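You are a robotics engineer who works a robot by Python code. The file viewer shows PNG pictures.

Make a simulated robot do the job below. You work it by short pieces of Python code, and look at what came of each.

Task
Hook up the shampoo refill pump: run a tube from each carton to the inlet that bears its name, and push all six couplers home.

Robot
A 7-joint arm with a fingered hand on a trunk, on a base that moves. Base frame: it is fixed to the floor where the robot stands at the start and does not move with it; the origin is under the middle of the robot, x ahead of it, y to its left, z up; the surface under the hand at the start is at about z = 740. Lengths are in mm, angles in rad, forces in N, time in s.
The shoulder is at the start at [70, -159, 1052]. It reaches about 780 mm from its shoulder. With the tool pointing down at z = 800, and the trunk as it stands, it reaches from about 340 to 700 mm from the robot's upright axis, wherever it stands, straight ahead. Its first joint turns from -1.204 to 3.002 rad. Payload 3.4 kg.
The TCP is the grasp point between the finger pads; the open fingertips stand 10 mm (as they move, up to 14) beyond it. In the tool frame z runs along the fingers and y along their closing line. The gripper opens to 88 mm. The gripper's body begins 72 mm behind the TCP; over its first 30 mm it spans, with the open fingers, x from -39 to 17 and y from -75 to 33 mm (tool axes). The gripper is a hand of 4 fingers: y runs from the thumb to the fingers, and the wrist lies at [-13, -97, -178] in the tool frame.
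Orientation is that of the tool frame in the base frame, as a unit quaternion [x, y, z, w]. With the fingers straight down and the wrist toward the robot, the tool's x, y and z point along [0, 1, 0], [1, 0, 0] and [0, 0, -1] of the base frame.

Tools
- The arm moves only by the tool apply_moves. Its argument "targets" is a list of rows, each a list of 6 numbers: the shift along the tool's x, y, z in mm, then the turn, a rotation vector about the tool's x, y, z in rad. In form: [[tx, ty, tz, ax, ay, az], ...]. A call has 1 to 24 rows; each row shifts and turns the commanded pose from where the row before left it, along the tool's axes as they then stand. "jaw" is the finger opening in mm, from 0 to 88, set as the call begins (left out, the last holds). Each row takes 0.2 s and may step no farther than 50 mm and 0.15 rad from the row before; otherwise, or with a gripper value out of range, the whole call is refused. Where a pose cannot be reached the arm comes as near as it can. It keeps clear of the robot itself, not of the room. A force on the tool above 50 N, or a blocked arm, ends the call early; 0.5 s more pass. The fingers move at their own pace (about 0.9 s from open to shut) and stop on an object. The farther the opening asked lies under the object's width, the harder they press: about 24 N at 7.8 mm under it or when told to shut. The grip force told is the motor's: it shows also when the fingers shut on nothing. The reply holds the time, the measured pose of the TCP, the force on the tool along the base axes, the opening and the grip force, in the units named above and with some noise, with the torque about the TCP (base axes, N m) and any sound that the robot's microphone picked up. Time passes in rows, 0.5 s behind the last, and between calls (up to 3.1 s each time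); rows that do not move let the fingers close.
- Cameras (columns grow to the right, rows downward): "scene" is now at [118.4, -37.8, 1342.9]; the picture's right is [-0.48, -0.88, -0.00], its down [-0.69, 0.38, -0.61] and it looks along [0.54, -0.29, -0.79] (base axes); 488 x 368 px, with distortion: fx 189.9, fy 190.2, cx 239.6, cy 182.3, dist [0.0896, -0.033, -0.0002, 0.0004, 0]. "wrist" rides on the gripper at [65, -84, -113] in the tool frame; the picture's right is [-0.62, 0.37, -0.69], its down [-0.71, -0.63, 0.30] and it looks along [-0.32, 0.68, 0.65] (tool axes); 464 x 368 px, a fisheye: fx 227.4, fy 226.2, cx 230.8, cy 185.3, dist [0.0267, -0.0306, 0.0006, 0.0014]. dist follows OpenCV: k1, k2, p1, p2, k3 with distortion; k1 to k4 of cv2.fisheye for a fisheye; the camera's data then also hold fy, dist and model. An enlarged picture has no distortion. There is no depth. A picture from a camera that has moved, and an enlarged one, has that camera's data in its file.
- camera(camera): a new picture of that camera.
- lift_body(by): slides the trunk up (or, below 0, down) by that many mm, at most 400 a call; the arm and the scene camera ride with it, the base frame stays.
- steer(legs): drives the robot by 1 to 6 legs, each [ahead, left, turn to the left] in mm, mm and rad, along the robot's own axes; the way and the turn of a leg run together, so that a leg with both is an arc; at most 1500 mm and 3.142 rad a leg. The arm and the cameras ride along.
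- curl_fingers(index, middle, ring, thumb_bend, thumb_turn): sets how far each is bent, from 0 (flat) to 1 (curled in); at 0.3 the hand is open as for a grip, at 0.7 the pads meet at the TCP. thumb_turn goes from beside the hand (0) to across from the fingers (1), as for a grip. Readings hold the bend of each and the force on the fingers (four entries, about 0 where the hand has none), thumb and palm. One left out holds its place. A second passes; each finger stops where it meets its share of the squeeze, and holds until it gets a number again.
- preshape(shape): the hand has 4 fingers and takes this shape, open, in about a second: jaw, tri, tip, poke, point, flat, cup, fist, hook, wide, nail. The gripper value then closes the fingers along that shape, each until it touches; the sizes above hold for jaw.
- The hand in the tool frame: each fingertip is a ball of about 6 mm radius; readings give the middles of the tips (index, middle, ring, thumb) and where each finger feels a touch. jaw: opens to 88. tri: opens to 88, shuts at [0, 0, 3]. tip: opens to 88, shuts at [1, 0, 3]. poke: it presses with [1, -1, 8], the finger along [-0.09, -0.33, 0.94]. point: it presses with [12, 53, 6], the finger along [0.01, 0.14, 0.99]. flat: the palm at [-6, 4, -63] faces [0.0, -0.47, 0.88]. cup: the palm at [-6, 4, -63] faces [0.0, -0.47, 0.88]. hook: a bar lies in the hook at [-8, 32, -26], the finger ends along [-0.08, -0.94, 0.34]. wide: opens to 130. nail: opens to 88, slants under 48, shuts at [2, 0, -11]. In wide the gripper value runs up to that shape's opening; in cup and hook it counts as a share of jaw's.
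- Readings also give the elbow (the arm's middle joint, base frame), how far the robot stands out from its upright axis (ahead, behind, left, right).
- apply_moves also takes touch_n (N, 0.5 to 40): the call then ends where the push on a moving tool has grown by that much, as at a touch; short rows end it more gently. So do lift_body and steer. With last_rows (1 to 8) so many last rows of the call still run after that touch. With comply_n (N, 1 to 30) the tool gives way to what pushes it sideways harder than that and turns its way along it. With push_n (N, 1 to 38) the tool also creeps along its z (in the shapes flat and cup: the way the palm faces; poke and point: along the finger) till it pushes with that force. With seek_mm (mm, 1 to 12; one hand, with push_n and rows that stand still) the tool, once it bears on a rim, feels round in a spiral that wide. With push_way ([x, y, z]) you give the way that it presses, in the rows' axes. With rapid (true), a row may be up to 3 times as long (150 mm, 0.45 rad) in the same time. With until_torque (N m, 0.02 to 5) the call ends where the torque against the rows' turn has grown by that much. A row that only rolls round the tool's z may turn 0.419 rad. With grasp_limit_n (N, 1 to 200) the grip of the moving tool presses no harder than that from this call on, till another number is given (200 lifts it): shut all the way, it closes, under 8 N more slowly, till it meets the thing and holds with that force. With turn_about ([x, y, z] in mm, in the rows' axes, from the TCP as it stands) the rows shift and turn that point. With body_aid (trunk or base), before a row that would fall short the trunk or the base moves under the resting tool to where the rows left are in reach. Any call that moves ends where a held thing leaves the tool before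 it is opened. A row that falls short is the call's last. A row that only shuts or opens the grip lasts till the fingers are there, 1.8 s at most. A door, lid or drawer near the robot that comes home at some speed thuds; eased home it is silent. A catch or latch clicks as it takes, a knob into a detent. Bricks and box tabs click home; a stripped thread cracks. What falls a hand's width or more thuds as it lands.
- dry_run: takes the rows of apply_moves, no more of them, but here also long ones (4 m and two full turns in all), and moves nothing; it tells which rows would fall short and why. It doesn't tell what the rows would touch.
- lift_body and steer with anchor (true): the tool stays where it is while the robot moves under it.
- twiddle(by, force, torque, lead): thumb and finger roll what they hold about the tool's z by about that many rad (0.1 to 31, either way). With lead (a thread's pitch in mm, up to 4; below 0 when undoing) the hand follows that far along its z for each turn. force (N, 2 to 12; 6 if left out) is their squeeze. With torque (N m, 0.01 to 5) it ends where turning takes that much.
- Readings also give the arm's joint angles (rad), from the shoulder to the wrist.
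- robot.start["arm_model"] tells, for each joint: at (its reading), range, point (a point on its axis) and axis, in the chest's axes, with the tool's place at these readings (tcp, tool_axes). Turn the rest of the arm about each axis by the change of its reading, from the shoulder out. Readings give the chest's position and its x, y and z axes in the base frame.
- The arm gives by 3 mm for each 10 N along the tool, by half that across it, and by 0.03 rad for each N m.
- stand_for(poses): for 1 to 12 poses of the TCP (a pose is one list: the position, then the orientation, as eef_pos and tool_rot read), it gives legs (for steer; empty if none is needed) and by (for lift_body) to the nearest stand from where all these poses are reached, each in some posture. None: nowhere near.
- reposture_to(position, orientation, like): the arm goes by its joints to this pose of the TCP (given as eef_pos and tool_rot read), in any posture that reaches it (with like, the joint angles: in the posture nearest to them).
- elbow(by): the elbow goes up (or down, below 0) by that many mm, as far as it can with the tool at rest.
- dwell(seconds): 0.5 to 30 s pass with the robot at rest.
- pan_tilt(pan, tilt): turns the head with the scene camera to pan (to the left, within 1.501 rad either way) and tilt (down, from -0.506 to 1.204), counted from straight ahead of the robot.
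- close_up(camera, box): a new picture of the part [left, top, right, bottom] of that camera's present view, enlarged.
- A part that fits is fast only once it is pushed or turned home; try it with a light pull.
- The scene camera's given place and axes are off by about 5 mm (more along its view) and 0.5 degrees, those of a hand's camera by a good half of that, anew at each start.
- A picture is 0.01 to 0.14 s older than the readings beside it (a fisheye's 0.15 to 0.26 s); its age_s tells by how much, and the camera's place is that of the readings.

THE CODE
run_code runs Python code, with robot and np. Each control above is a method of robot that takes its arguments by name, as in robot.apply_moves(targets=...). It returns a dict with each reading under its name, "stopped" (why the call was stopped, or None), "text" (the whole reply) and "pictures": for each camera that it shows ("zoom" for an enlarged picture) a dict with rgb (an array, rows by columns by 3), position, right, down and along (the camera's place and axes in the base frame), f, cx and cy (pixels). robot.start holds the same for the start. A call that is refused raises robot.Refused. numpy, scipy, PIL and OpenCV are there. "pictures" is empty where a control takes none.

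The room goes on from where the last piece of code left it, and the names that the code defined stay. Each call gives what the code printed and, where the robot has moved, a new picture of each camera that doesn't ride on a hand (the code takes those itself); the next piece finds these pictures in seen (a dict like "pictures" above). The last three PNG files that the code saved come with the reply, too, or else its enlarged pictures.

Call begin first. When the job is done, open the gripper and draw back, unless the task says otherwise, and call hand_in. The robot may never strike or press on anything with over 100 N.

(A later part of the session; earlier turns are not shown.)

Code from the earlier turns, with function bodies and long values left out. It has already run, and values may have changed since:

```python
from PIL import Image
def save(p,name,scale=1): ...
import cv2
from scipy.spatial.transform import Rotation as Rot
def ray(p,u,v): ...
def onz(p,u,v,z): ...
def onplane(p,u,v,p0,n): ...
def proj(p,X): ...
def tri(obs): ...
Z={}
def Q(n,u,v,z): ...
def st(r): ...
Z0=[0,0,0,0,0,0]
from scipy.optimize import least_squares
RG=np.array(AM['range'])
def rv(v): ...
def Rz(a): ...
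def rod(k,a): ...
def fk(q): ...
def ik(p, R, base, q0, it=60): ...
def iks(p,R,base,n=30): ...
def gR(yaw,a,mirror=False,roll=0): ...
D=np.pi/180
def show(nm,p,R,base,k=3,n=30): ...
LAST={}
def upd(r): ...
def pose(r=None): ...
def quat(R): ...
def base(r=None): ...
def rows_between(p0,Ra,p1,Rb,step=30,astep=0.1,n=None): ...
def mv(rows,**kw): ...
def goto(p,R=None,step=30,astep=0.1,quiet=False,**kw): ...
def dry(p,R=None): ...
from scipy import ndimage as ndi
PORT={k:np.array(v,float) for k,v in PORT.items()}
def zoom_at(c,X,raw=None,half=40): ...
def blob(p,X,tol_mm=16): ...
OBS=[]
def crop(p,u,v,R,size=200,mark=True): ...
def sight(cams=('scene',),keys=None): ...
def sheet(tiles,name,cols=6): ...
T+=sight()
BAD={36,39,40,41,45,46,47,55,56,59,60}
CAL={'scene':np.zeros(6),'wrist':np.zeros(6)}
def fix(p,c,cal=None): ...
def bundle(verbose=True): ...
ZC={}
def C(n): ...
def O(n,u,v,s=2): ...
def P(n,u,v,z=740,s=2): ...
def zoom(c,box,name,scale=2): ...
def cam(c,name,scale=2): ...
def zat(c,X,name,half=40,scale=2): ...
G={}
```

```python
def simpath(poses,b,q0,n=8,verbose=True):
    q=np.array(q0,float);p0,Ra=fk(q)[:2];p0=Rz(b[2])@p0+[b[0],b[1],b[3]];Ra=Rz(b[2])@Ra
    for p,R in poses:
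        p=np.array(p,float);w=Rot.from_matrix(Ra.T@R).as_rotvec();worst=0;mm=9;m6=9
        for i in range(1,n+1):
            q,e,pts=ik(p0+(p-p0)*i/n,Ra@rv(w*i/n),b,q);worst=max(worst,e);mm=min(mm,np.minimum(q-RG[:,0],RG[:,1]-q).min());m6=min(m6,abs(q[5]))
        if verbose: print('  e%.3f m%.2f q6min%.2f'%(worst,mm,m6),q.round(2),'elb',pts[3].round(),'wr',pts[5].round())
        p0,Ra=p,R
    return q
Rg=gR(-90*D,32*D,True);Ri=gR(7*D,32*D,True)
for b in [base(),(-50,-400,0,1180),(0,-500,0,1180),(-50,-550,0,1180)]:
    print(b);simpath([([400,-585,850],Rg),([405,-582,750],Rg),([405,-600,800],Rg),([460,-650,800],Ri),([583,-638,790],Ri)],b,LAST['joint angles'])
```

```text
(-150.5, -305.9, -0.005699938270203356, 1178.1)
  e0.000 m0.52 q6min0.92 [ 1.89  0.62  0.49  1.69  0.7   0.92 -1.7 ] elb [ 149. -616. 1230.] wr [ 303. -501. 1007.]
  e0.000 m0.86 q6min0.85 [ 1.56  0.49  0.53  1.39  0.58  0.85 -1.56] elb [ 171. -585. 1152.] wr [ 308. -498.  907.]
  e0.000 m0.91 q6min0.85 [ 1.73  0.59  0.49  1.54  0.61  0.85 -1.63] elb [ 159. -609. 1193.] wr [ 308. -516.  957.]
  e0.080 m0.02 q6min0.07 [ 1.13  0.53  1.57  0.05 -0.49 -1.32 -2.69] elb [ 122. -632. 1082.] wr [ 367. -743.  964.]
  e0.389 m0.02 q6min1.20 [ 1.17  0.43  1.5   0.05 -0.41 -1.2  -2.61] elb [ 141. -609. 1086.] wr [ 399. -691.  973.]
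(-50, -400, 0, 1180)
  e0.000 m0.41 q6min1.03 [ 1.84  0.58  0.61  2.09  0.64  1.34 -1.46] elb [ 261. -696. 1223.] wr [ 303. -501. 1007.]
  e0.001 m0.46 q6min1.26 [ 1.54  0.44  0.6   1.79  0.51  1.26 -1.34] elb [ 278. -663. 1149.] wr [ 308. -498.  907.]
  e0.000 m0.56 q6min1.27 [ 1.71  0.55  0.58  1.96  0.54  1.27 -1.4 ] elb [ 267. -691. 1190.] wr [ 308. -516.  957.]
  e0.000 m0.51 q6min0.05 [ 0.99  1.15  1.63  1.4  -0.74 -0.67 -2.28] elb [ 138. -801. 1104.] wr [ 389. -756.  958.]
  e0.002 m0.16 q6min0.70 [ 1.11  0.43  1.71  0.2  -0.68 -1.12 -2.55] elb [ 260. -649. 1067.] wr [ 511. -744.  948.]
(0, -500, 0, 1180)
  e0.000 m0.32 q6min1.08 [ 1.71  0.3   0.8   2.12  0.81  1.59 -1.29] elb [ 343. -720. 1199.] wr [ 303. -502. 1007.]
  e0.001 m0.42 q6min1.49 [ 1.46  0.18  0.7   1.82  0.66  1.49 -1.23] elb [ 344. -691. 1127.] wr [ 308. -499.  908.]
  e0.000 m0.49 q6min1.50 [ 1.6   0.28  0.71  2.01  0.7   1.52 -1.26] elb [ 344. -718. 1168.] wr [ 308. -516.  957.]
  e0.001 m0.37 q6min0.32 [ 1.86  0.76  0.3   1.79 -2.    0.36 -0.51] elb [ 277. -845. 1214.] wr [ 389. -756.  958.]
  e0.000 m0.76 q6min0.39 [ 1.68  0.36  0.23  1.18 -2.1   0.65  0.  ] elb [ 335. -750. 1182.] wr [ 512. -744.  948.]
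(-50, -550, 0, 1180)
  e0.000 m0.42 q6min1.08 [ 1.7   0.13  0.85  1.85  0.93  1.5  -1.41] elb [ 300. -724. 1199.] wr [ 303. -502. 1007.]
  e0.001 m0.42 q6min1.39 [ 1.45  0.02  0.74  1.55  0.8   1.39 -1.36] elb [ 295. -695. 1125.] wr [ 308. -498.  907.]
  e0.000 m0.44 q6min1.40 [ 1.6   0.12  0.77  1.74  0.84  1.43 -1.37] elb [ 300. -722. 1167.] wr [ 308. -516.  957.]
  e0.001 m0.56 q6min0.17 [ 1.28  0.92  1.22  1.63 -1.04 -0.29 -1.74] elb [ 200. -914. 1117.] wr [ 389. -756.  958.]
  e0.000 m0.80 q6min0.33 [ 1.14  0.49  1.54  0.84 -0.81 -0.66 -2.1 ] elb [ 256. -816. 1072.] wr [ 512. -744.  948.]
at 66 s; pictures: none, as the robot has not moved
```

```python
def rd(): 
    return upd(robot.dwell(seconds=0.5))
def drive(x,y,h=0.0,anchor=False,**kw):
    b=base();d=Rz(b[2]).T@np.array([x-b[0],y-b[1],0])
    legs=[]
    if abs(h-b[2])<0.02: legs=[[float(d[0]),float(d[1]),float(h-b[2])]]
    else: legs=[[float(d[0]),float(d[1]),0.],[0.,0.,float(h-b[2])]]
    r=upd(robot.steer(legs=legs,anchor=anchor,**kw))
    if r['stopped']: print('STOP',r['stopped'])
    rd();print('base',np.round(base(),3),'tcp',LAST['eef_pos'])
goto([380,-560,880],Rg,astep=0.08,jaw=40)
drive(0,-500,anchor=True)
goto([395,-590,810],Rg)
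robot.pan_tilt(pan=-0.1,tilt=1.0)
cam('wrist','w')
zat('wrist',[405,-585,749],'g1',45)
zat('scene',[405,-585,749],'g2',30)
```

```text
at [ 383.2 -559.7  879.2] err [ 3.2  0.3 -0.8] aerr 0.005 F [0.3, -0.1, 0.3] q [ 1.93  0.69  0.6   1.83  0.71  1.07 -1.76] elb [ 138. -632. 1238.]
base [   3.5 -499.6    0.  1183.6] tcp [384.1, -562.3, 880.0]
at [ 395.1 -588.1  810. ] err [0.1 1.9 0. ] aerr 0.006 F [-0.6, -0.5, 1.1] q [ 1.62  0.24  0.72  2.05  0.74  1.56 -1.22] elb [ 348. -706. 1177.]
at 79 s; pictures: scene, w.png, g1.png, g2.png
```

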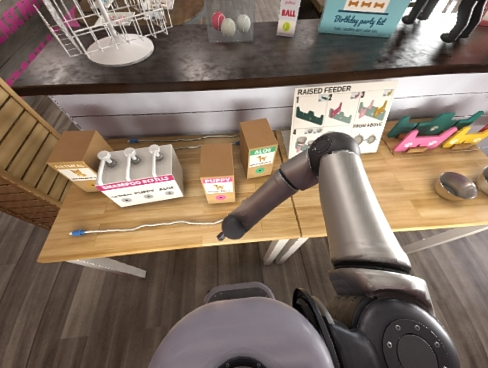

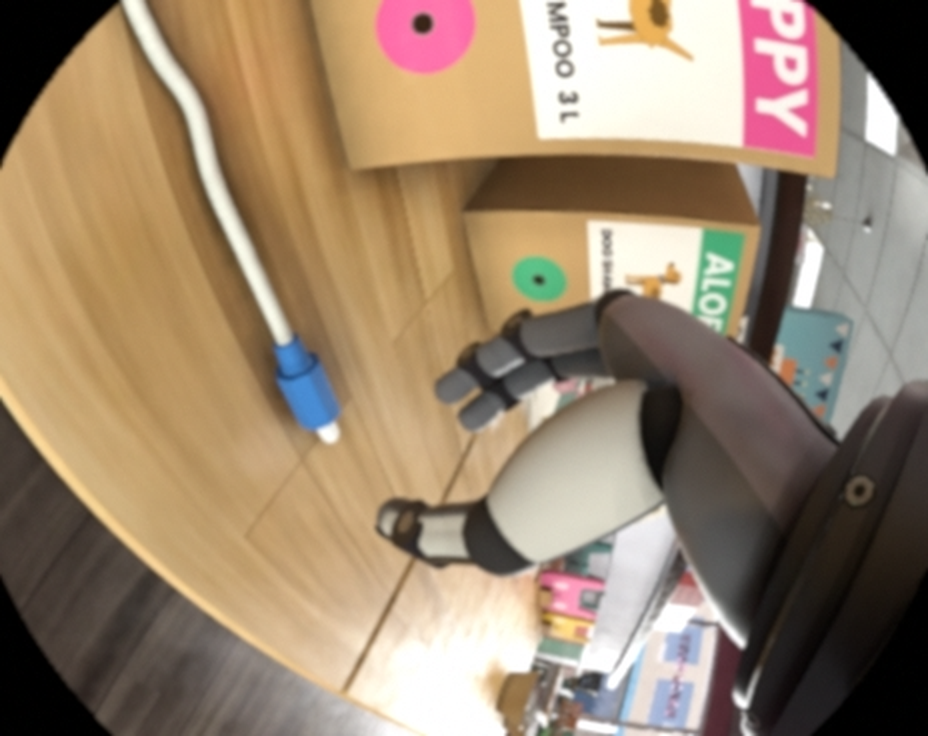

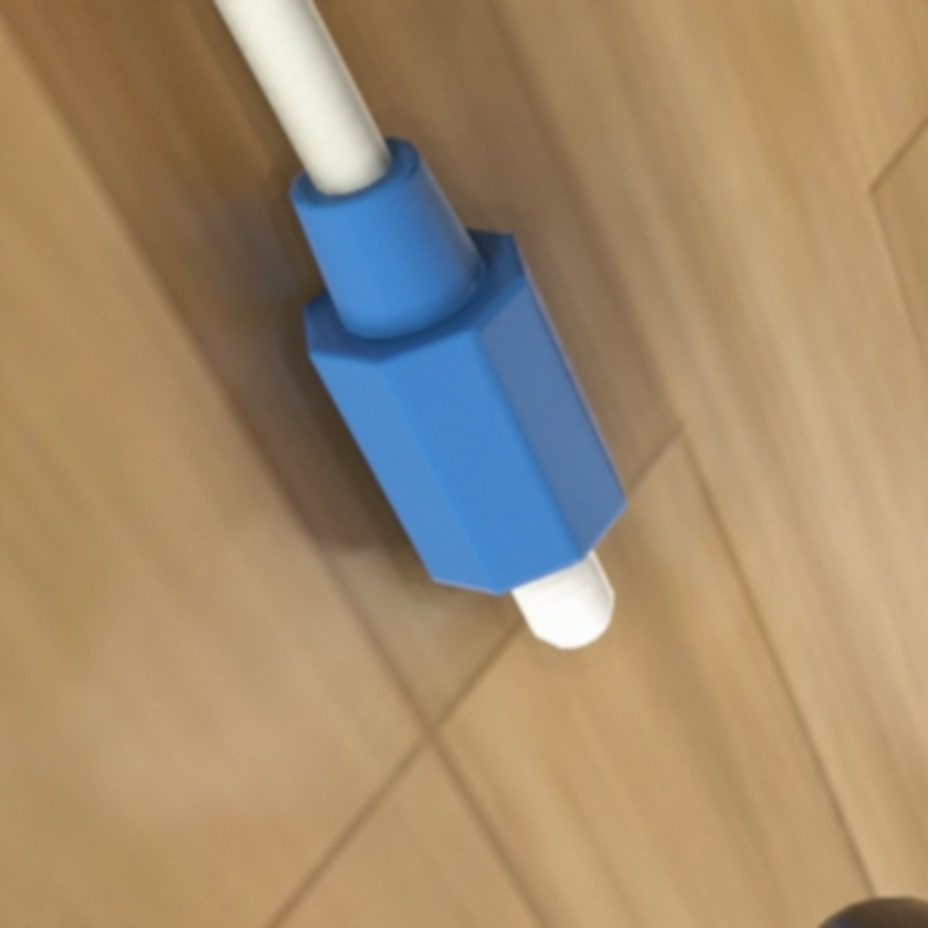

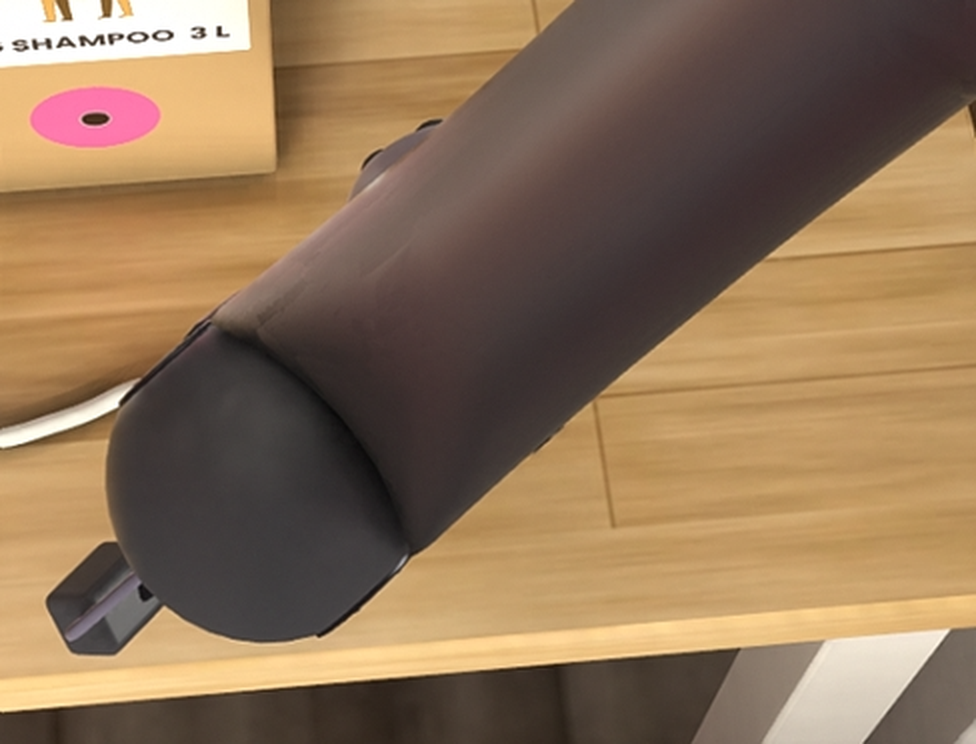

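```python
def cframe(yaw,pitch,roll):
    return Rz(yaw)@rv([0,-pitch,0])@rv([roll,0,0])
def octv(W): 
    a=(np.arange(8)*45+22.5)*D;r=W/2/np.cos(22.5*D);return np.stack([r*np.cos(a),r*np.sin(a)],1)
p=C('g1')
# local y = left of stem; stem -Y -> local y=+X ; angle k: 22.5+45k from +y toward +z
rear={0:(515,236),1:(526,276),2:(475,328),3:(383,363),4:(308,353),5:(304,308)};front={1:(627,502),2:(582,558),3:(497,594),4:(433,579)}
def res(x):
    cx,cy,yaw,W,L,roll,pit=x;F=cframe(yaw,pit,roll);c=np.array([cx,cy,740+W/2]);V=octv(W);r=[]
    for dct,s in((rear,-L),(front,0)):
        for k,uv in dct.items(): r+=list(proj(p,c+F@[s,*V[k]])[0]-((np.array(uv)+.5)/2-.5))
    return r
s=least_squares(res,[405,-597,-1.57,17,28,0,0]);print(s.x,np.round(s.fun,1))
x=s.x;F=cframe(x[2],x[6],x[5]);c=np.array([x[0],x[1],740+x[3]/2])
for nm,uv in dict(boot_end_l=(292,195),boot_end_r=(412,147),boot_base_l=(345,325),boot_base_r=(482,268),stem_l=(530,628),stem_r=(612,590),tip=(578,646),tube_l=(216,0),tube_r=(312,0)).items():
    o,d=ray(*O('g1',*uv));n=np.cross(d,F[:,0]);n/=np.linalg.norm(n);rr=np.dot(o-c,n)
    A=np.stack([d,-F[:,0],-n],1);t=np.linalg.solve(A,c-o);print(nm,'radius',abs(rr).round(2),'axial',t[1].round(1))
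```

```text
[ 406.02  -594.221   -1.603   17.655   25.255   -0.019    0.022] [-0.4 -1.3  0.7 -0.7 -0.8  0.6 -0.7  0.   1.4  0.4  0.4  0.5  0.1  0.2 -0.6  0.5  0.5 -0.9 -0.8  0.6]
boot_end_l radius 5.11 axial -37.4
boot_end_r radius 4.49 axial -37.4
boot_base_l radius 6.01 axial -25.1
boot_base_r radius 5.53 axial -25.0
stem_l radius 3.75 axial 11.6
stem_r radius 4.21 axial 11.8
tip radius 0.67 axial 16.1
tube_l radius 3.68 axial -53.9
tube_r radius 2.37 axial -51.4
at 79 s; pictures: none, as the robot has not moved
```

```python
CW,CL,SL=17.8,25.5,14.0
def parts(c,F):
    V=octv(CW);a=np.arange(24)*15*D;Cc=np.stack([np.cos(a),np.sin(a)],1)
    def ring(s,Q): return c+np.c_[np.full(len(Q),s),Q]@F.T
    return [np.vstack([ring(0,V),ring(-CL,V)]),np.vstack([ring(-CL,Cc*5.9),ring(-CL-12.2,Cc*4.85)]),np.vstack([ring(0,Cc*4),ring(SL-2,Cc*4),ring(SL,Cc*2.6)])]
def sdist(poly,pts):
    h=cv2.convexHull(poly.astype(np.float32),returnPoints=False)[:,0];Pp=poly[h];E=np.roll(Pp,-1,0)-Pp
    dv=pts[:,None]-Pp[None];t=np.clip((dv*E).sum(2)/(E*E).sum(1),0,1);dd=np.linalg.norm(dv-t[...,None]*E,axis=2).min(1)
    cr=E[None,:,0]*dv[...,1]-E[None,:,1]*dv[...,0];ins=(cr>=0).all(1)|(cr<=0).all(1)
    return np.where(ins,-dd,dd)
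def blueness(p):
    a=cv2.GaussianBlur(p['rgb'].astype(np.float32),(0,0),0.6)
    return (a[...,2]-a[...,0])/(a[...,2]+a[...,0]+20)
def blue_edge(p,X=None,rad=45,thr=0.17):
    b=cv2.resize(blueness(p),None,fx=2,fy=2,interpolation=cv2.INTER_LINEAR);m=b>thr
    lab,n=ndi.label(m);keep=np.zeros_like(m)
    if X is not None: u,v=proj(p,X)[0]*2;s=2*p['f']/np.dot(X-p['position'],p['along'])
    for i in range(1,n+1):
        mm=lab==i
        if mm.sum()<60: continue
        yy,xx=np.nonzero(mm)
        if X is None or np.hypot(xx-u,yy-v).min()<rad*s: keep|=mm
    keep=ndi.binary_fill_holes(keep)
    cs,_=cv2.findContours(keep.astype(np.uint8),cv2.RETR_EXTERNAL,cv2.CHAIN_APPROX_NONE)
    pts=np.vstack([c[:,0] for c in cs]).astype(float)
    pts=pts[::max(1,len(pts)//250)]
    return (pts+.5)/2-.5
def overlay(p,c,F,name,scale=2,pts=None,extra=()):
    im=cv2.resize(p['rgb'],None,fx=scale,fy=scale,interpolation=cv2.INTER_CUBIC)
    S=lambda q:(((q+.5)*scale-.5)*16).astype(np.int32)
    if c is not None:
        pr=[proj(p,q) for q in parts(c,F)]
        for q in pr: cv2.polylines(im,[cv2.convexHull(S(q))],True,(255,0,0),1,cv2.LINE_AA,4)
        for k in range(8): cv2.line(im,tuple(map(int,S(pr[0][k]))),tuple(map(int,S(pr[0][k+8]))),(255,160,0),1,cv2.LINE_AA,4)
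    if pts is not None:
        for q in pts: cv2.circle(im,tuple(map(int,S(q))),20,(0,255,0),-1,cv2.LINE_AA,4)
    for X in extra: cv2.drawMarker(im,tuple(map(int,S(proj(p,X)[0])//16)),(255,255,0),cv2.MARKER_CROSS,12,1)
    if name: Image.fromarray(im).save(name+'.png')
    return im
def fit_table(names,c0,yaw0,free_z=False):
    ps=[C(n) for n in names];c0=np.array(c0,float);d0=np.array([np.cos(yaw0),np.sin(yaw0),0])
    es=[blue_edge(p,c0-15*d0) for p in ps]
    def res(x):
        c=x[:3];F=cframe(*x[3:]);pa=parts(c,F);r=[]
        for p,e in zip(ps,es):
            s=p['f']/np.dot(c-p['position'],p['along'])
            r.append(np.minimum(sdist(proj(p,pa[0]),e),sdist(proj(p,pa[1]),e))/s)
        w=0.05 if free_z else 3
        return np.r_[np.concatenate(r),(x[2]-740-CW/2)*w*3,x[4]*w*10,x[5]*w*3]
    x=np.r_[c0,yaw0,0,0]
    for fs in (3,0.3): x=least_squares(res,x,loss='soft_l1' if fs>1 else 'cauchy',f_scale=fs,x_scale=[1,1,1,.05,.05,.05]).x
    r=res(x)[:-3];print('fit c',x[:3].round(1),'yaw/pitch/roll deg',(x[3:]/D).round(1),'median|r| %.2f'%np.median(abs(r)))
    for n,p,e in zip(names,ps,es): overlay(p,x[:3],cframe(*x[3:]),n+'_o',2 if len(names)==1 else 1.5,e)
    return x[:3],x[3]
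def settle(p,R=None,tol=0.5,n=3,**kw):
    for i in range(n):
        rd();p1,R1=pose();R=R1 if R is None else R
        if np.linalg.norm(p1-p)<tol and np.linalg.norm(Rot.from_matrix(R1.T@R).as_rotvec())<0.006: break
        goto(p,R,quiet=True,**kw)
    p1,R1=pose();print('settled',p1.round(1),'err',(p1-p).round(1),'F',LAST['ft_force'])
def grasp_pose(c,yaw,a,mirror,back=16,h=10.5,roll=0):
    R=gR(yaw,a,mirror,roll);d=np.array([np.cos(yaw),np.sin(yaw),0]);g=c-back*d;g[2]=740+h
    return g-R@[0,-0.7,3],R
c,yaw=fit_table(['g1'],[406,-594,749],-1.6)
pg,Rg=grasp_pose(c,yaw,32*D,True)
goto(pg+[0,0,25],Rg);settle(pg+[0,0,25],Rg)
goto(pg,Rg,step=5,touch_n=4);rd();print(pose()[0]-pg,LAST['fingertips'],LAST['finger forces'],LAST['mean force'])
zat('wrist',pg,'g2',60)
```

```text
fit c [ 408.  -596.7  746.1] yaw/pitch/roll deg [-90.3   0.3  -3.7] median|r| 0.09
at [ 408.7 -580.2  779.3] err [-0.  -1.1  1.3] aerr 0.007 F [0.3, 0.0, -0.2] q [ 1.55  0.2   0.72  1.91  0.73  1.51 -1.24] elb [ 348. -692. 1150.]
settled [ 408.7 -578.   776.7] err [-0.   1.1 -1.3] F [-0.8, 0.4, 0.1]
at [ 410.  -579.3  753.6] err [ 1.3 -0.2  0.6] aerr 0.007 F [-0.1, 0.1, 0.6] q [ 1.48  0.16  0.69  1.83  0.7   1.49 -1.22] elb [ 347. -683. 1132.]
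[ 1.052 -0.134  0.656] [[7.6, 25.9, 3.0], [-7.3, 26.3, 2.6], [-21.2, -5.9, -46.5], [0.3, -25.8, 3.1]] [2.2, 0.1, 0.0, 0.0, 0.1, 0.1] [-0.06, -0.01, 0.41]
at 86 s; pictures: scene, g1_o.png, g2.png
```

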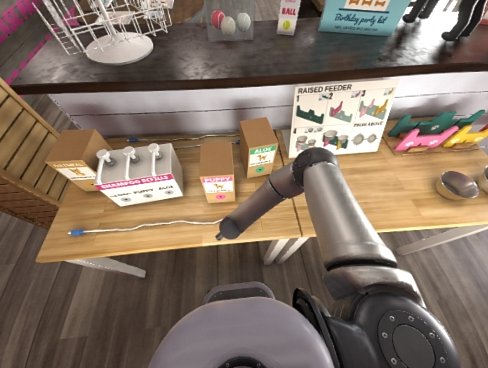

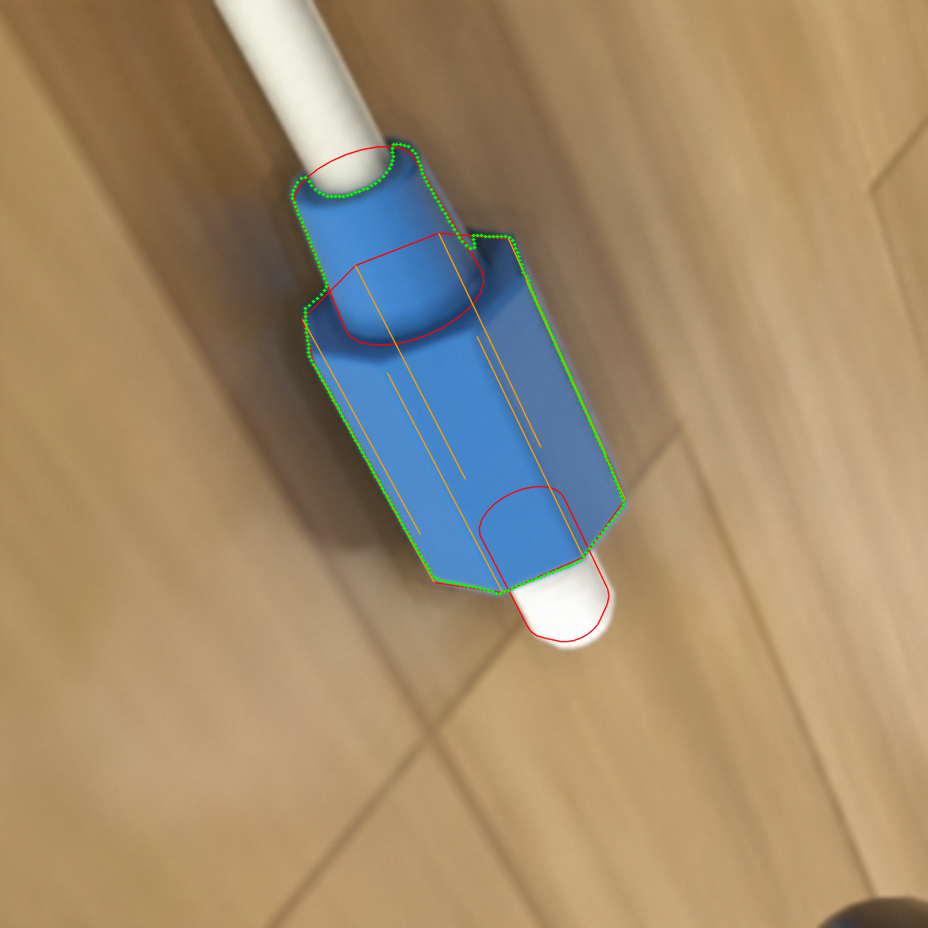

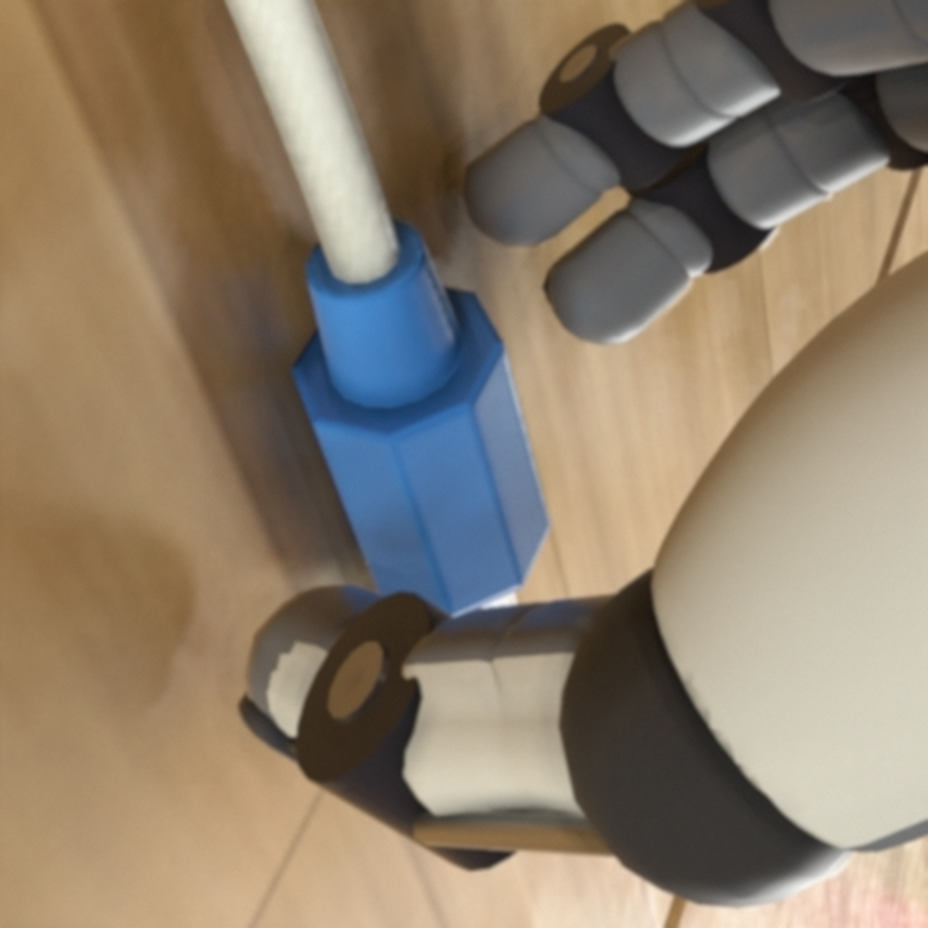

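```python
ps=[C('g1'),C('g2')];es=[blue_edge(p,c) for p in ps]
def res(x):
    global CW,CL
    CW,CL=x[6:8];cc=x[:3];F=cframe(*x[3:6]);pa=parts(cc,F);r=[]
    for p,e in zip(ps,es):
        s=p['f']/np.dot(cc-p['position'],p['along']);r.append(np.minimum(sdist(proj(p,pa[0]),e),sdist(proj(p,pa[1]),e))/s)
    return np.concatenate(r)
x=np.r_[c,yaw,0,0,17.8,25.5]
for fs in (1,0.2): x=least_squares(res,x,loss='cauchy',f_scale=fs,x_scale=[1,1,1,.05,.05,.05,1,1]).x
print(x,np.median(abs(res(x))))
p0,R=pose();tips=np.array(LAST['fingertips'])@R.T+p0;print(tips)
overlay(ps[1],x[:3],cframe(*x[3:6]),'o',2,es[1],tips)
print(LAST['text'])
```

```text
[ 405.864 -593.619  748.757   -1.517   -0.079    0.024   16.803   26.308] 0.27593771283161633
[[ 435.754 -574.597  747.16 ]
 [ 436.033 -586.972  755.473]
 [ 403.837 -572.172  804.312]
 [ 383.996 -580.395  750.86 ]]
time_s: 85.5
eef_pos: [409.8, -579.2, 753.7]
tool_rot: [0.682, 0.676, -0.197, 0.197]
ft_force: [0.0, -0.4, 3.2]
mean force: [-0.06, -0.01, 0.41]
torque: [-0.03, -0.04, -0.03]
opening: 39.4
grasp_force: 0.1
shape: tri
bend: [0.52, 0.52, 0.95, 0.51, 1.0]
finger forces: [2.2, 0.1, 0.0, 0.0, 0.1, 0.1]
fingertips: [[7.6, 25.9, 3.0], [-7.3, 26.3, 2.6], [-21.2, -5.9, -46.5], [0.3, -25.8, 3.1]]
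touch: [[10.0, 27.0, 9.8], -, -, -]
joint angles: [1.485, 0.161, 0.693, 1.827, 0.703, 1.489, -1.223]
elbow: [346.9, -682.8, 1131.6]
trunk travel left (down, up): [-800.0, 40.0]
robot x, y, heading: [-0.4, -495.6, 0.0]
stands out: [462.0, 247.0, 250.0, 249.0]
chest position: [3.4, -498.6, 1177.2]
chest axes: [[1.0, 0.0002, -0.0006], [-0.0002, 1.0, 0.0007], [0.0006, -0.0007, 1.0]]
head pan, tilt: [-0.099, 1.002]
at 86 s; pictures: o.png
```

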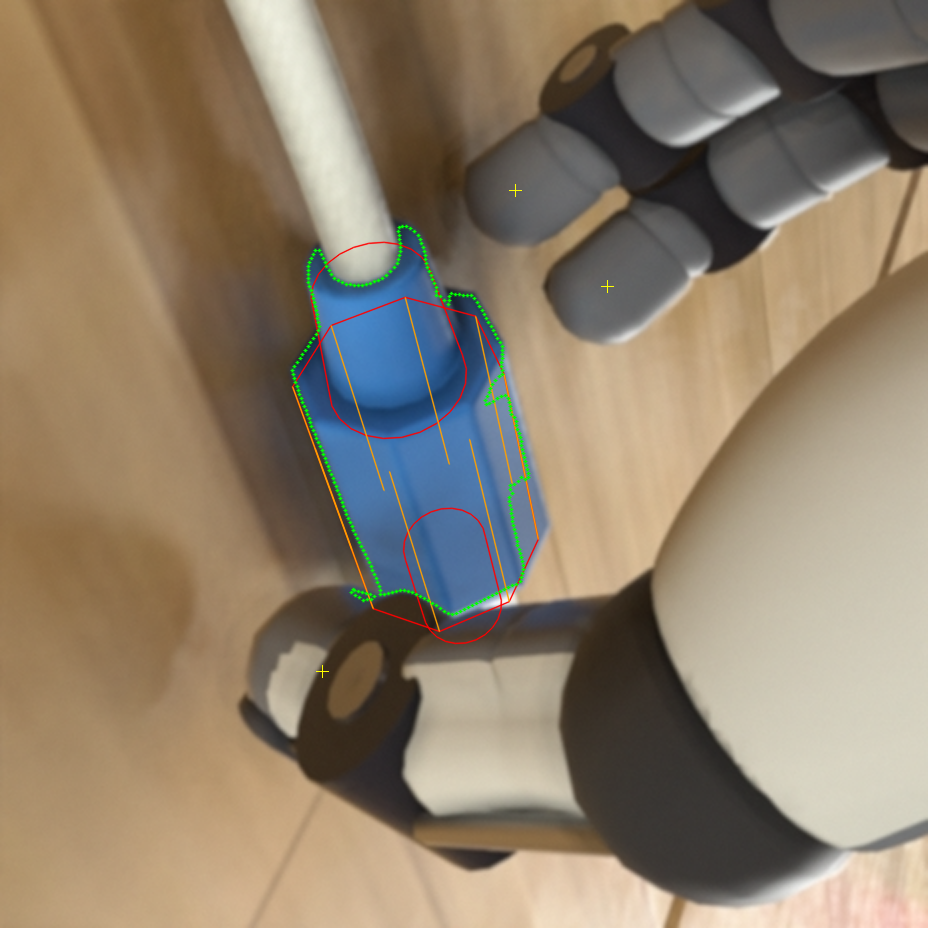

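```python
CW,CL=17.4,25.3
def fit_table(names,c0,yaw0,thr=0.11,roll_free=True):
    ps=[C(n) for n in names];c0=np.array(c0,float);d0=np.array([np.cos(yaw0),np.sin(yaw0),0])
    es=[blue_edge(p,c0-15*d0,thr=thr,rad=25) for p in ps]
    def un(x): return np.array([x[0],x[1],740+CW/2]),cframe(x[2],0,x[3])
    def res(x):
        c,F=un(x);pa=parts(c,F);r=[]
        for p,e in zip(ps,es):
            s=p['f']/np.dot(c-p['position'],p['along'])
            r.append(np.minimum(sdist(proj(p,pa[0]),e),sdist(proj(p,pa[1]),e))/s)
        return np.r_[np.concatenate(r),x[3]*3]
    x=np.r_[c0[:2],yaw0,0]
    for fs in (3,0.4): x=least_squares(res,x,loss='soft_l1' if fs>1 else 'cauchy',f_scale=fs,x_scale=[1,1,.05,.05]).x
    r=res(x)[:-1];c,F=un(x);print('fit c',c.round(1),'yaw/roll deg',(x[2:]/D).round(1),'median|r| %.2f'%np.median(abs(r)))
    for n,p,e in zip(names,ps,es): overlay(p,c,F,n+'_o',1.5,e)
    return c,x[2]
c1,y1=fit_table(['g1'],c,yaw);c2,y2=fit_table(['g2'],c,yaw)
```

```text
fit c [ 406.  -594.3  748.7] yaw/roll deg [-90.2  -1.6] median|r| 0.05
fit c [ 407.4 -594.2  748.7] yaw/roll deg [-90.4   1.1] median|r| 0.12
at 86 s; pictures: g1_o.png, g2_o.png
```

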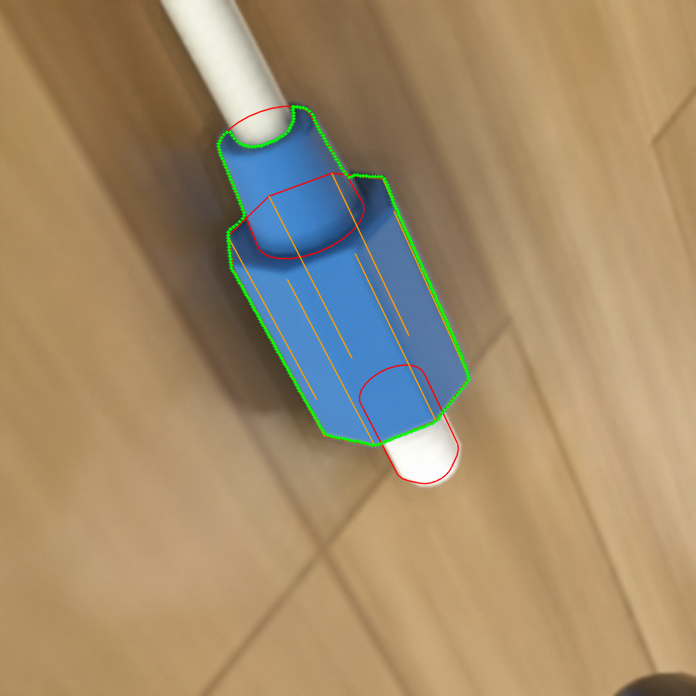

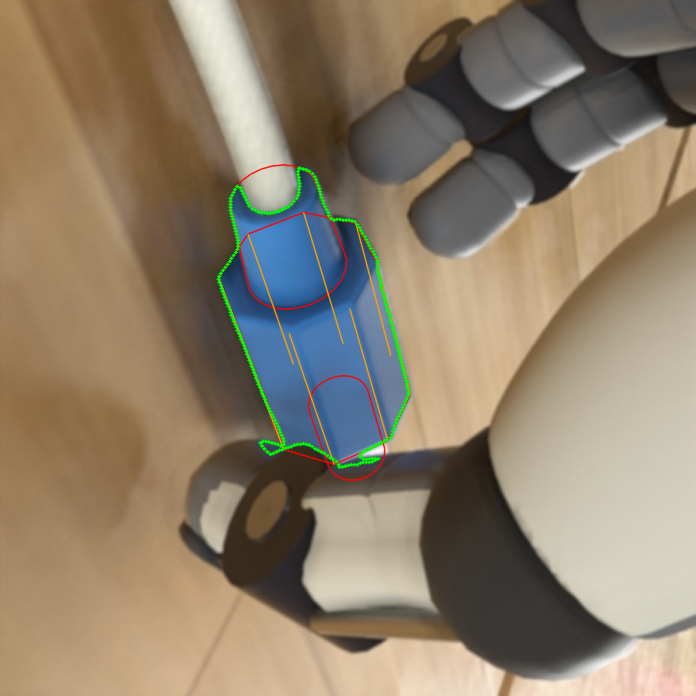

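```python
def rel(d,w=(0,0,0),n=1,hold=0,**kw):
    p0,R=pose();rows=rows_between(p0,R,p0+np.array(d,float),rv(w)@R,n=n)+[Z0]*hold
    return mv(rows,**kw)
for d in ([0,0,3],[-2.5,0,0],[0,3,0],[0,0,0],[0,0,1],[0,0,-1],[0,0,-1]):
    p0=pose()[0];rel(d);p1=pose()[0];rd();print(d,(p1-p0).round(1),(pose()[0]-p0).round(1),pose()[0],LAST['finger forces'])
```

```text
[0, 0, 3] [-1.2  0.4  2. ] [-1.   0.3  2.1] [ 408.8 -578.9  755.8] [0.0, 0.0, 0.0, 0.0, 0.0, 0.1]
[-2.5, 0, 0] [-3.3  0.2 -0.4] [-3.4  0.3 -0.5] [ 405.4 -578.6  755.3] [0.1, 0.1, 0.1, 0.1, 0.0, 0.0]
[0, 3, 0] [ 0.6  2.  -0.4] [ 0.4  2.1 -0.4] [ 405.8 -576.5  754.9] [0.0, 0.1, 0.1, 0.0, 0.1, 0.0]
[0, 0, 0] [0. 0. 0.] [0.1 0.  0. ] [ 405.9 -576.5  754.9] [0.1, 0.1, 0.0, 0.0, 0.0, 0.0]
[0, 0, 1] [ 1.7 -0.1  2.6] [2.2 0.1 2.9] [ 408.1 -576.4  757.8] [0.1, 0.0, 0.0, 0.0, 0.0, 0.0]
[0, 0, -1] [-0.1  0.  -0.1] [-0.7 -0.4 -0.6] [ 407.4 -576.8  757.2] [0.0, 0.1, 0.0, 0.1, 0.1, 0.0]
[0, 0, -1] [0. 0. 0.] [0.1 0.  0. ] [ 407.5 -576.8  757.2] [0.1, 0.1, 0.1, 0.0, 0.1, 0.0]
at 93 s; pictures: scene
```

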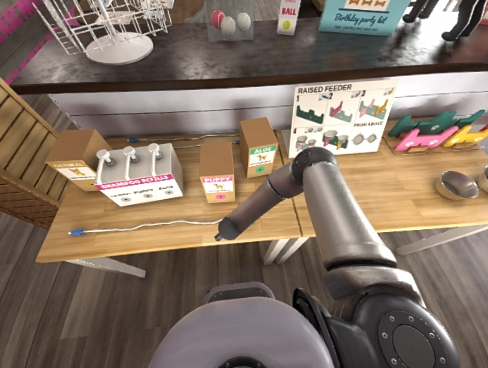

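```python
def tips():
    p0,R=pose();return np.array(LAST['fingertips'])@R.T+p0
def fs(): print('tcp',LAST['eef_pos'],'F',LAST.get('mean force'),'open',LAST['opening'],'grip',LAST['grasp_force'],'ff',LAST['finger forces'],'tips',LAST['fingertips'],'touch',LAST.get('touch'))
def upd(r):
    LAST.clear();LAST.update(r); return r
rel([0,0,-1.5],n=2);rd();print(tips());fs()
mv([Z0]*6,jaw=0);rd();fs();print(tips())
zat('wrist',pose()[0],'g3',60)
rel([0,0,30],n=4);rd();fs()
zat('wrist',pose()[0],'g4',60)
```

```text
[[ 432.554 -572.946  748.474]
 [ 433.433 -585.272  756.873]
 [ 401.237 -570.472  805.712]
 [ 381.396 -578.695  752.26 ]]
tcp [407.2, -577.5, 755.1] F [-0.12, 0.17, -0.05] open 39.7 grip 0.2 ff [0.1, 0.0, 0.1, 0.0, 0.0, 0.1] tips [[7.6, 25.3, 3.1], [-7.3, 26.3, 2.6], [-21.2, -5.9, -46.5], [0.3, -25.8, 3.1]] touch None
tcp [406.9, -577.1, 755.4] F [-0.31, 0.55, 2.25] open 8.9 grip 23.8 ff [10.2, 14.2, 0.0, 0.0, 23.8, 0.0] tips [[7.7, 10.4, 2.5], [-5.6, 8.9, 4.1], [-20.1, -4.4, -55.5], [-0.8, -13.0, 2.3]] touch [[7.8, 6.3, 2.2], [-3.6, 7.1, 8.2], None, [-1.6, -9.5, 2.9]]
[[ 417.344 -572.027  749.163]
 [ 415.738 -584.104  754.931]
 [ 402.634 -564.336  813.041]
 [ 393.883 -578.89   753.89 ]]
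tcp [406.2, -575.9, 783.4] F [0.12, 0.29, -0.06] open 3.9 grip 17.1 ff [14.4, 7.9, 0.0, 0.0, 12.5, 0.1] tips [[6.5, 13.7, 3.6], [-7.7, -4.8, -1.0], [-21.3, -2.8, -55.5], [1.1, -8.0, 0.9]] touch [[5.6, 10.4, 3.9], [-4.7, -2.7, 2.2], None, [-0.4, -6.2, 1.2]]
at 100 s; pictures: scene, g3.png, g4.png
```

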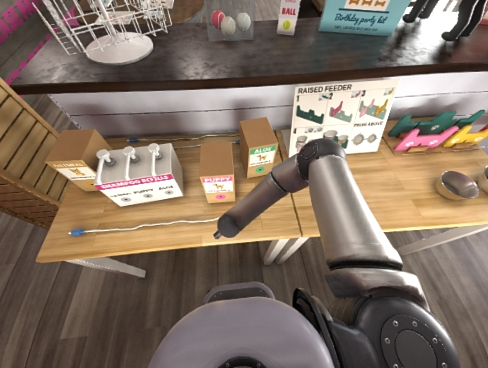

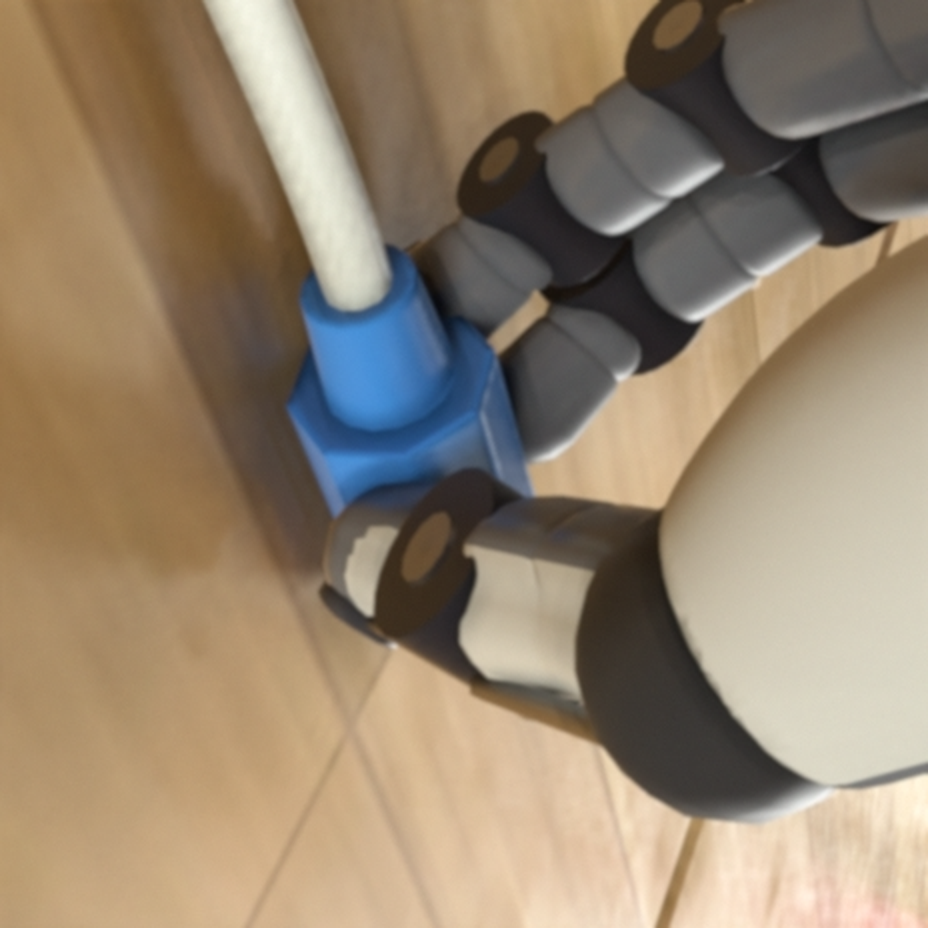

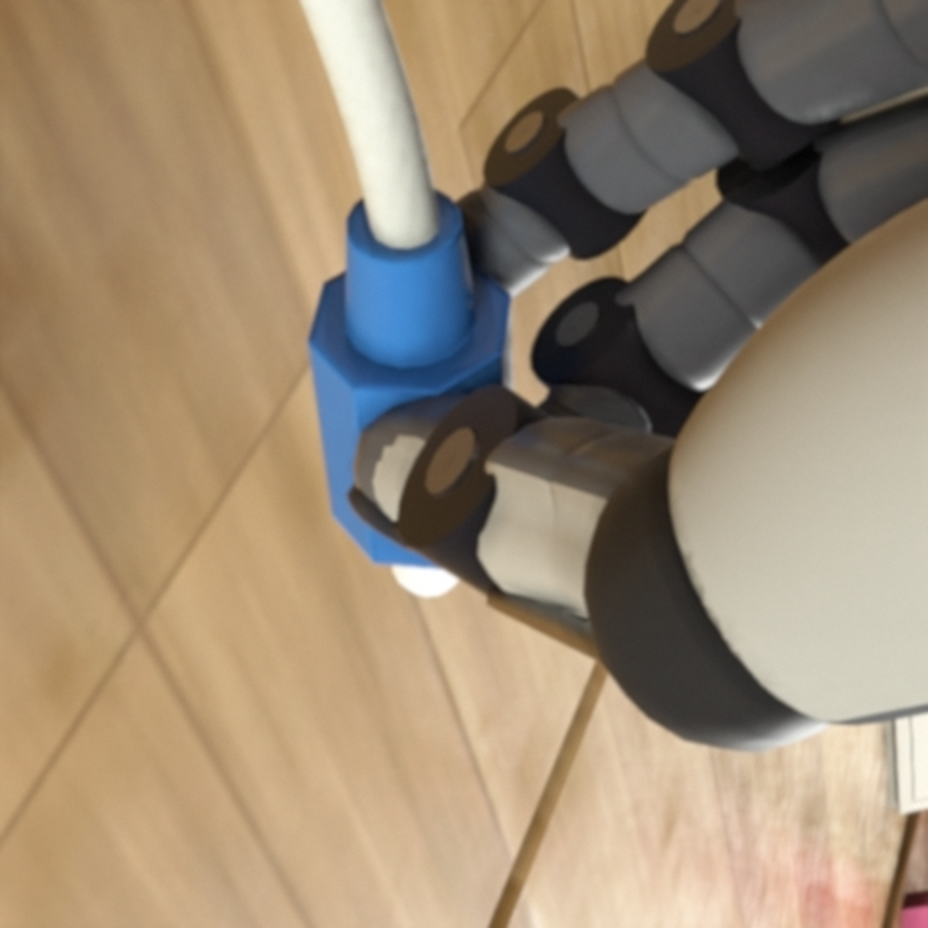

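```python
r=rel([0,0,-25],n=5,touch_n=2);print(r['stopped']);rd();fs()
mv([Z0]*4,jaw=40);rel([0,0,45],n=3);rd();fs()
zat('wrist',[407,-585,749],'g1',55)
c,yaw=fit_table(['g1'],[407,-594,749],-1.57)
```

```text
stopped in row 5: the force on the tool changed by as much as was asked; the commanded pose now lies on the row's line, as far along as the tool got
tcp [406.1, -574.7, 761.0] F [-0.13, -0.3, 2.9] open 3.0 grip 23.2 ff [0.0, 0.1, 0.1, 0.0, 0.0, 0.0] tips [[5.6, -1.7, -1.5], [-7.1, 6.4, 3.9], [-21.3, -2.8, -55.5], [-1.1, 2.7, -2.6]] touch None
tcp [406.1, -576.3, 808.0] F [-0.02, -0.01, -0.23] open 39.4 grip 0.1 ff [0.0, 0.1, 0.0, 0.0, 0.0, 0.0] tips [[7.8, 25.3, 3.4], [-7.1, 26.3, 2.8], [-20.0, -4.9, -47.7], [-0.3, -27.4, 3.3]] touch None
Traceback (most recent call last):
  File "code26", line 4, in <module>
    c,yaw=fit_table(['g1'],[407,-594,749],-1.57)
          ~~~~~~~~~^^^^^^^^^^^^^^^^^^^^^^^^^^^^^
  File "code23", line 4, in fit_table
    es=[blue_edge(p,c0-15*d0,thr=thr,rad=25) for p in ps]
        ~~~~~~~~~^^^^^^^^^^^^^^^^^^^^^^^^^^^
  File "code21", line 25, in blue_edge
    pts=np.vstack([c[:,0] for c in cs]).astype(float)
        ~~~~~~~~~^^^^^^^^^^^^^^^^^^^^^^
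ValueError: need at least one array to concatenate
at 106 s; pictures: scene, g1.png
```

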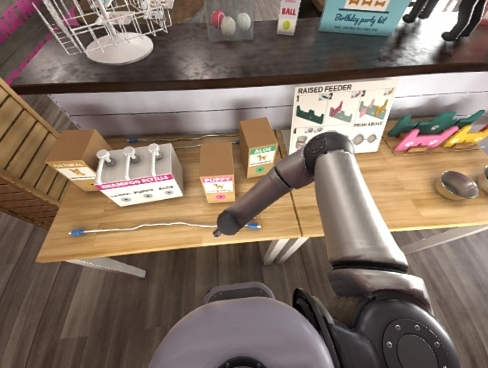

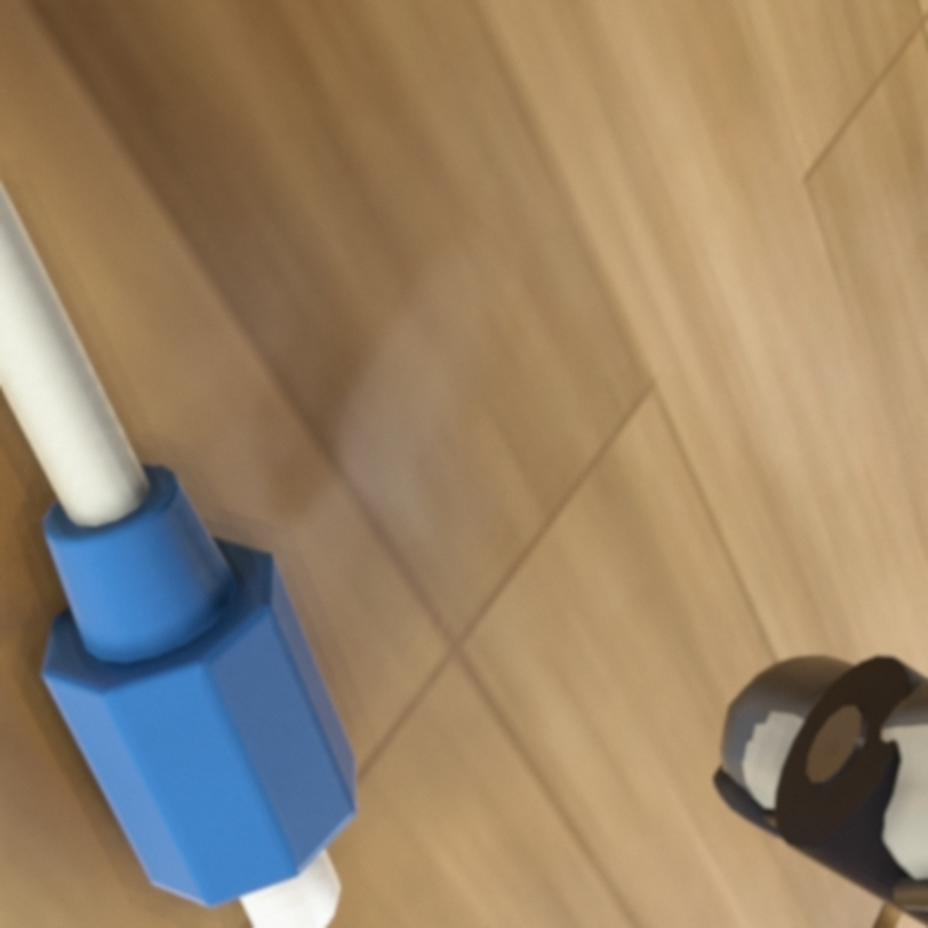

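```python
print(P('g1',270,880,749))
upd(robot.preshape(shape='tip'));mv([Z0]*3,jaw=36)
Rg=gR(-90*D,36*D,True)
goto([375,-585,790],Rg);rd()
zat('wrist',[372,-580,749],'g1',55)
c,yaw=fit_table(['g1'],[372,-592,749],-1.57)
def grasp_pose(c,yaw,a,mirror,back=14,h=8.7,roll=0):
    R=gR(yaw,a,mirror,roll);d=np.array([np.cos(yaw),np.sin(yaw),0]);g=c-back*d;g[2]=740+h
    return g-R@[0,-1,3],R
pg,Rg=grasp_pose(c,yaw,36*D,True)
goto(pg+[0,0,20],Rg);rd()
r=goto(pg,Rg,step=5,touch_n=2);rd();fs();print(tips())
zat('wrist',pg,'g2',60);c,yaw=fit_table(['g2'],c,yaw)
```

```text
[ 361.535 -599.316  749.   ]
at [ 374.3 -583.4  790.4] err [-0.7  1.6  0.4] aerr 0.008 F [-0.8, -0.2, 0.4] q [ 1.56  0.15  0.7   2.02  0.76  1.64 -1.17] elb [ 350. -684. 1156.]
fit c [ 364.3 -592.1  748.7] yaw/roll deg [-100.7    4. ] median|r| 0.08
at [ 368.1 -578.8  770.7] err [-0.1 -2.1 -0.4] aerr 0.006 F [0.0, -0.7, -0.3] q [ 1.45  0.12  0.77  1.87  0.87  1.7  -1.12] elb [ 350. -673. 1124.]
at [ 369.9 -575.5  749.5] err [ 1.7  1.2 -1.6] aerr 0.008 F [0.5, 0.4, -0.4] q [ 1.4   0.1   0.75  1.8   0.86  1.66 -1.13] elb [ 344. -667. 1108.]
tcp [369.7, -575.2, 749.4] F [-0.1, -0.06, -0.06] open 34.8 grip 0.0 ff [0.0, 0.0, 0.0, 0.0, 0.0, 0.1] tips [[-0.1, 23.8, 3.3], [-7.4, -3.3, -39.0], [-21.7, -5.5, -45.7], [0.7, -24.3, 3.6]] touch None
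[[ 392.674 -581.667  746.621]
 [ 369.891 -558.035  785.344]
 [ 366.382 -565.148  799.175]
 [ 345.523 -572.13   746.243]]
fit c [ 367.4 -594.9  748.7] yaw/roll deg [-98.  16.] median|r| 0.55
at 114 s; pictures: scene, g1_o.png, g2.png, g2_o.png
```

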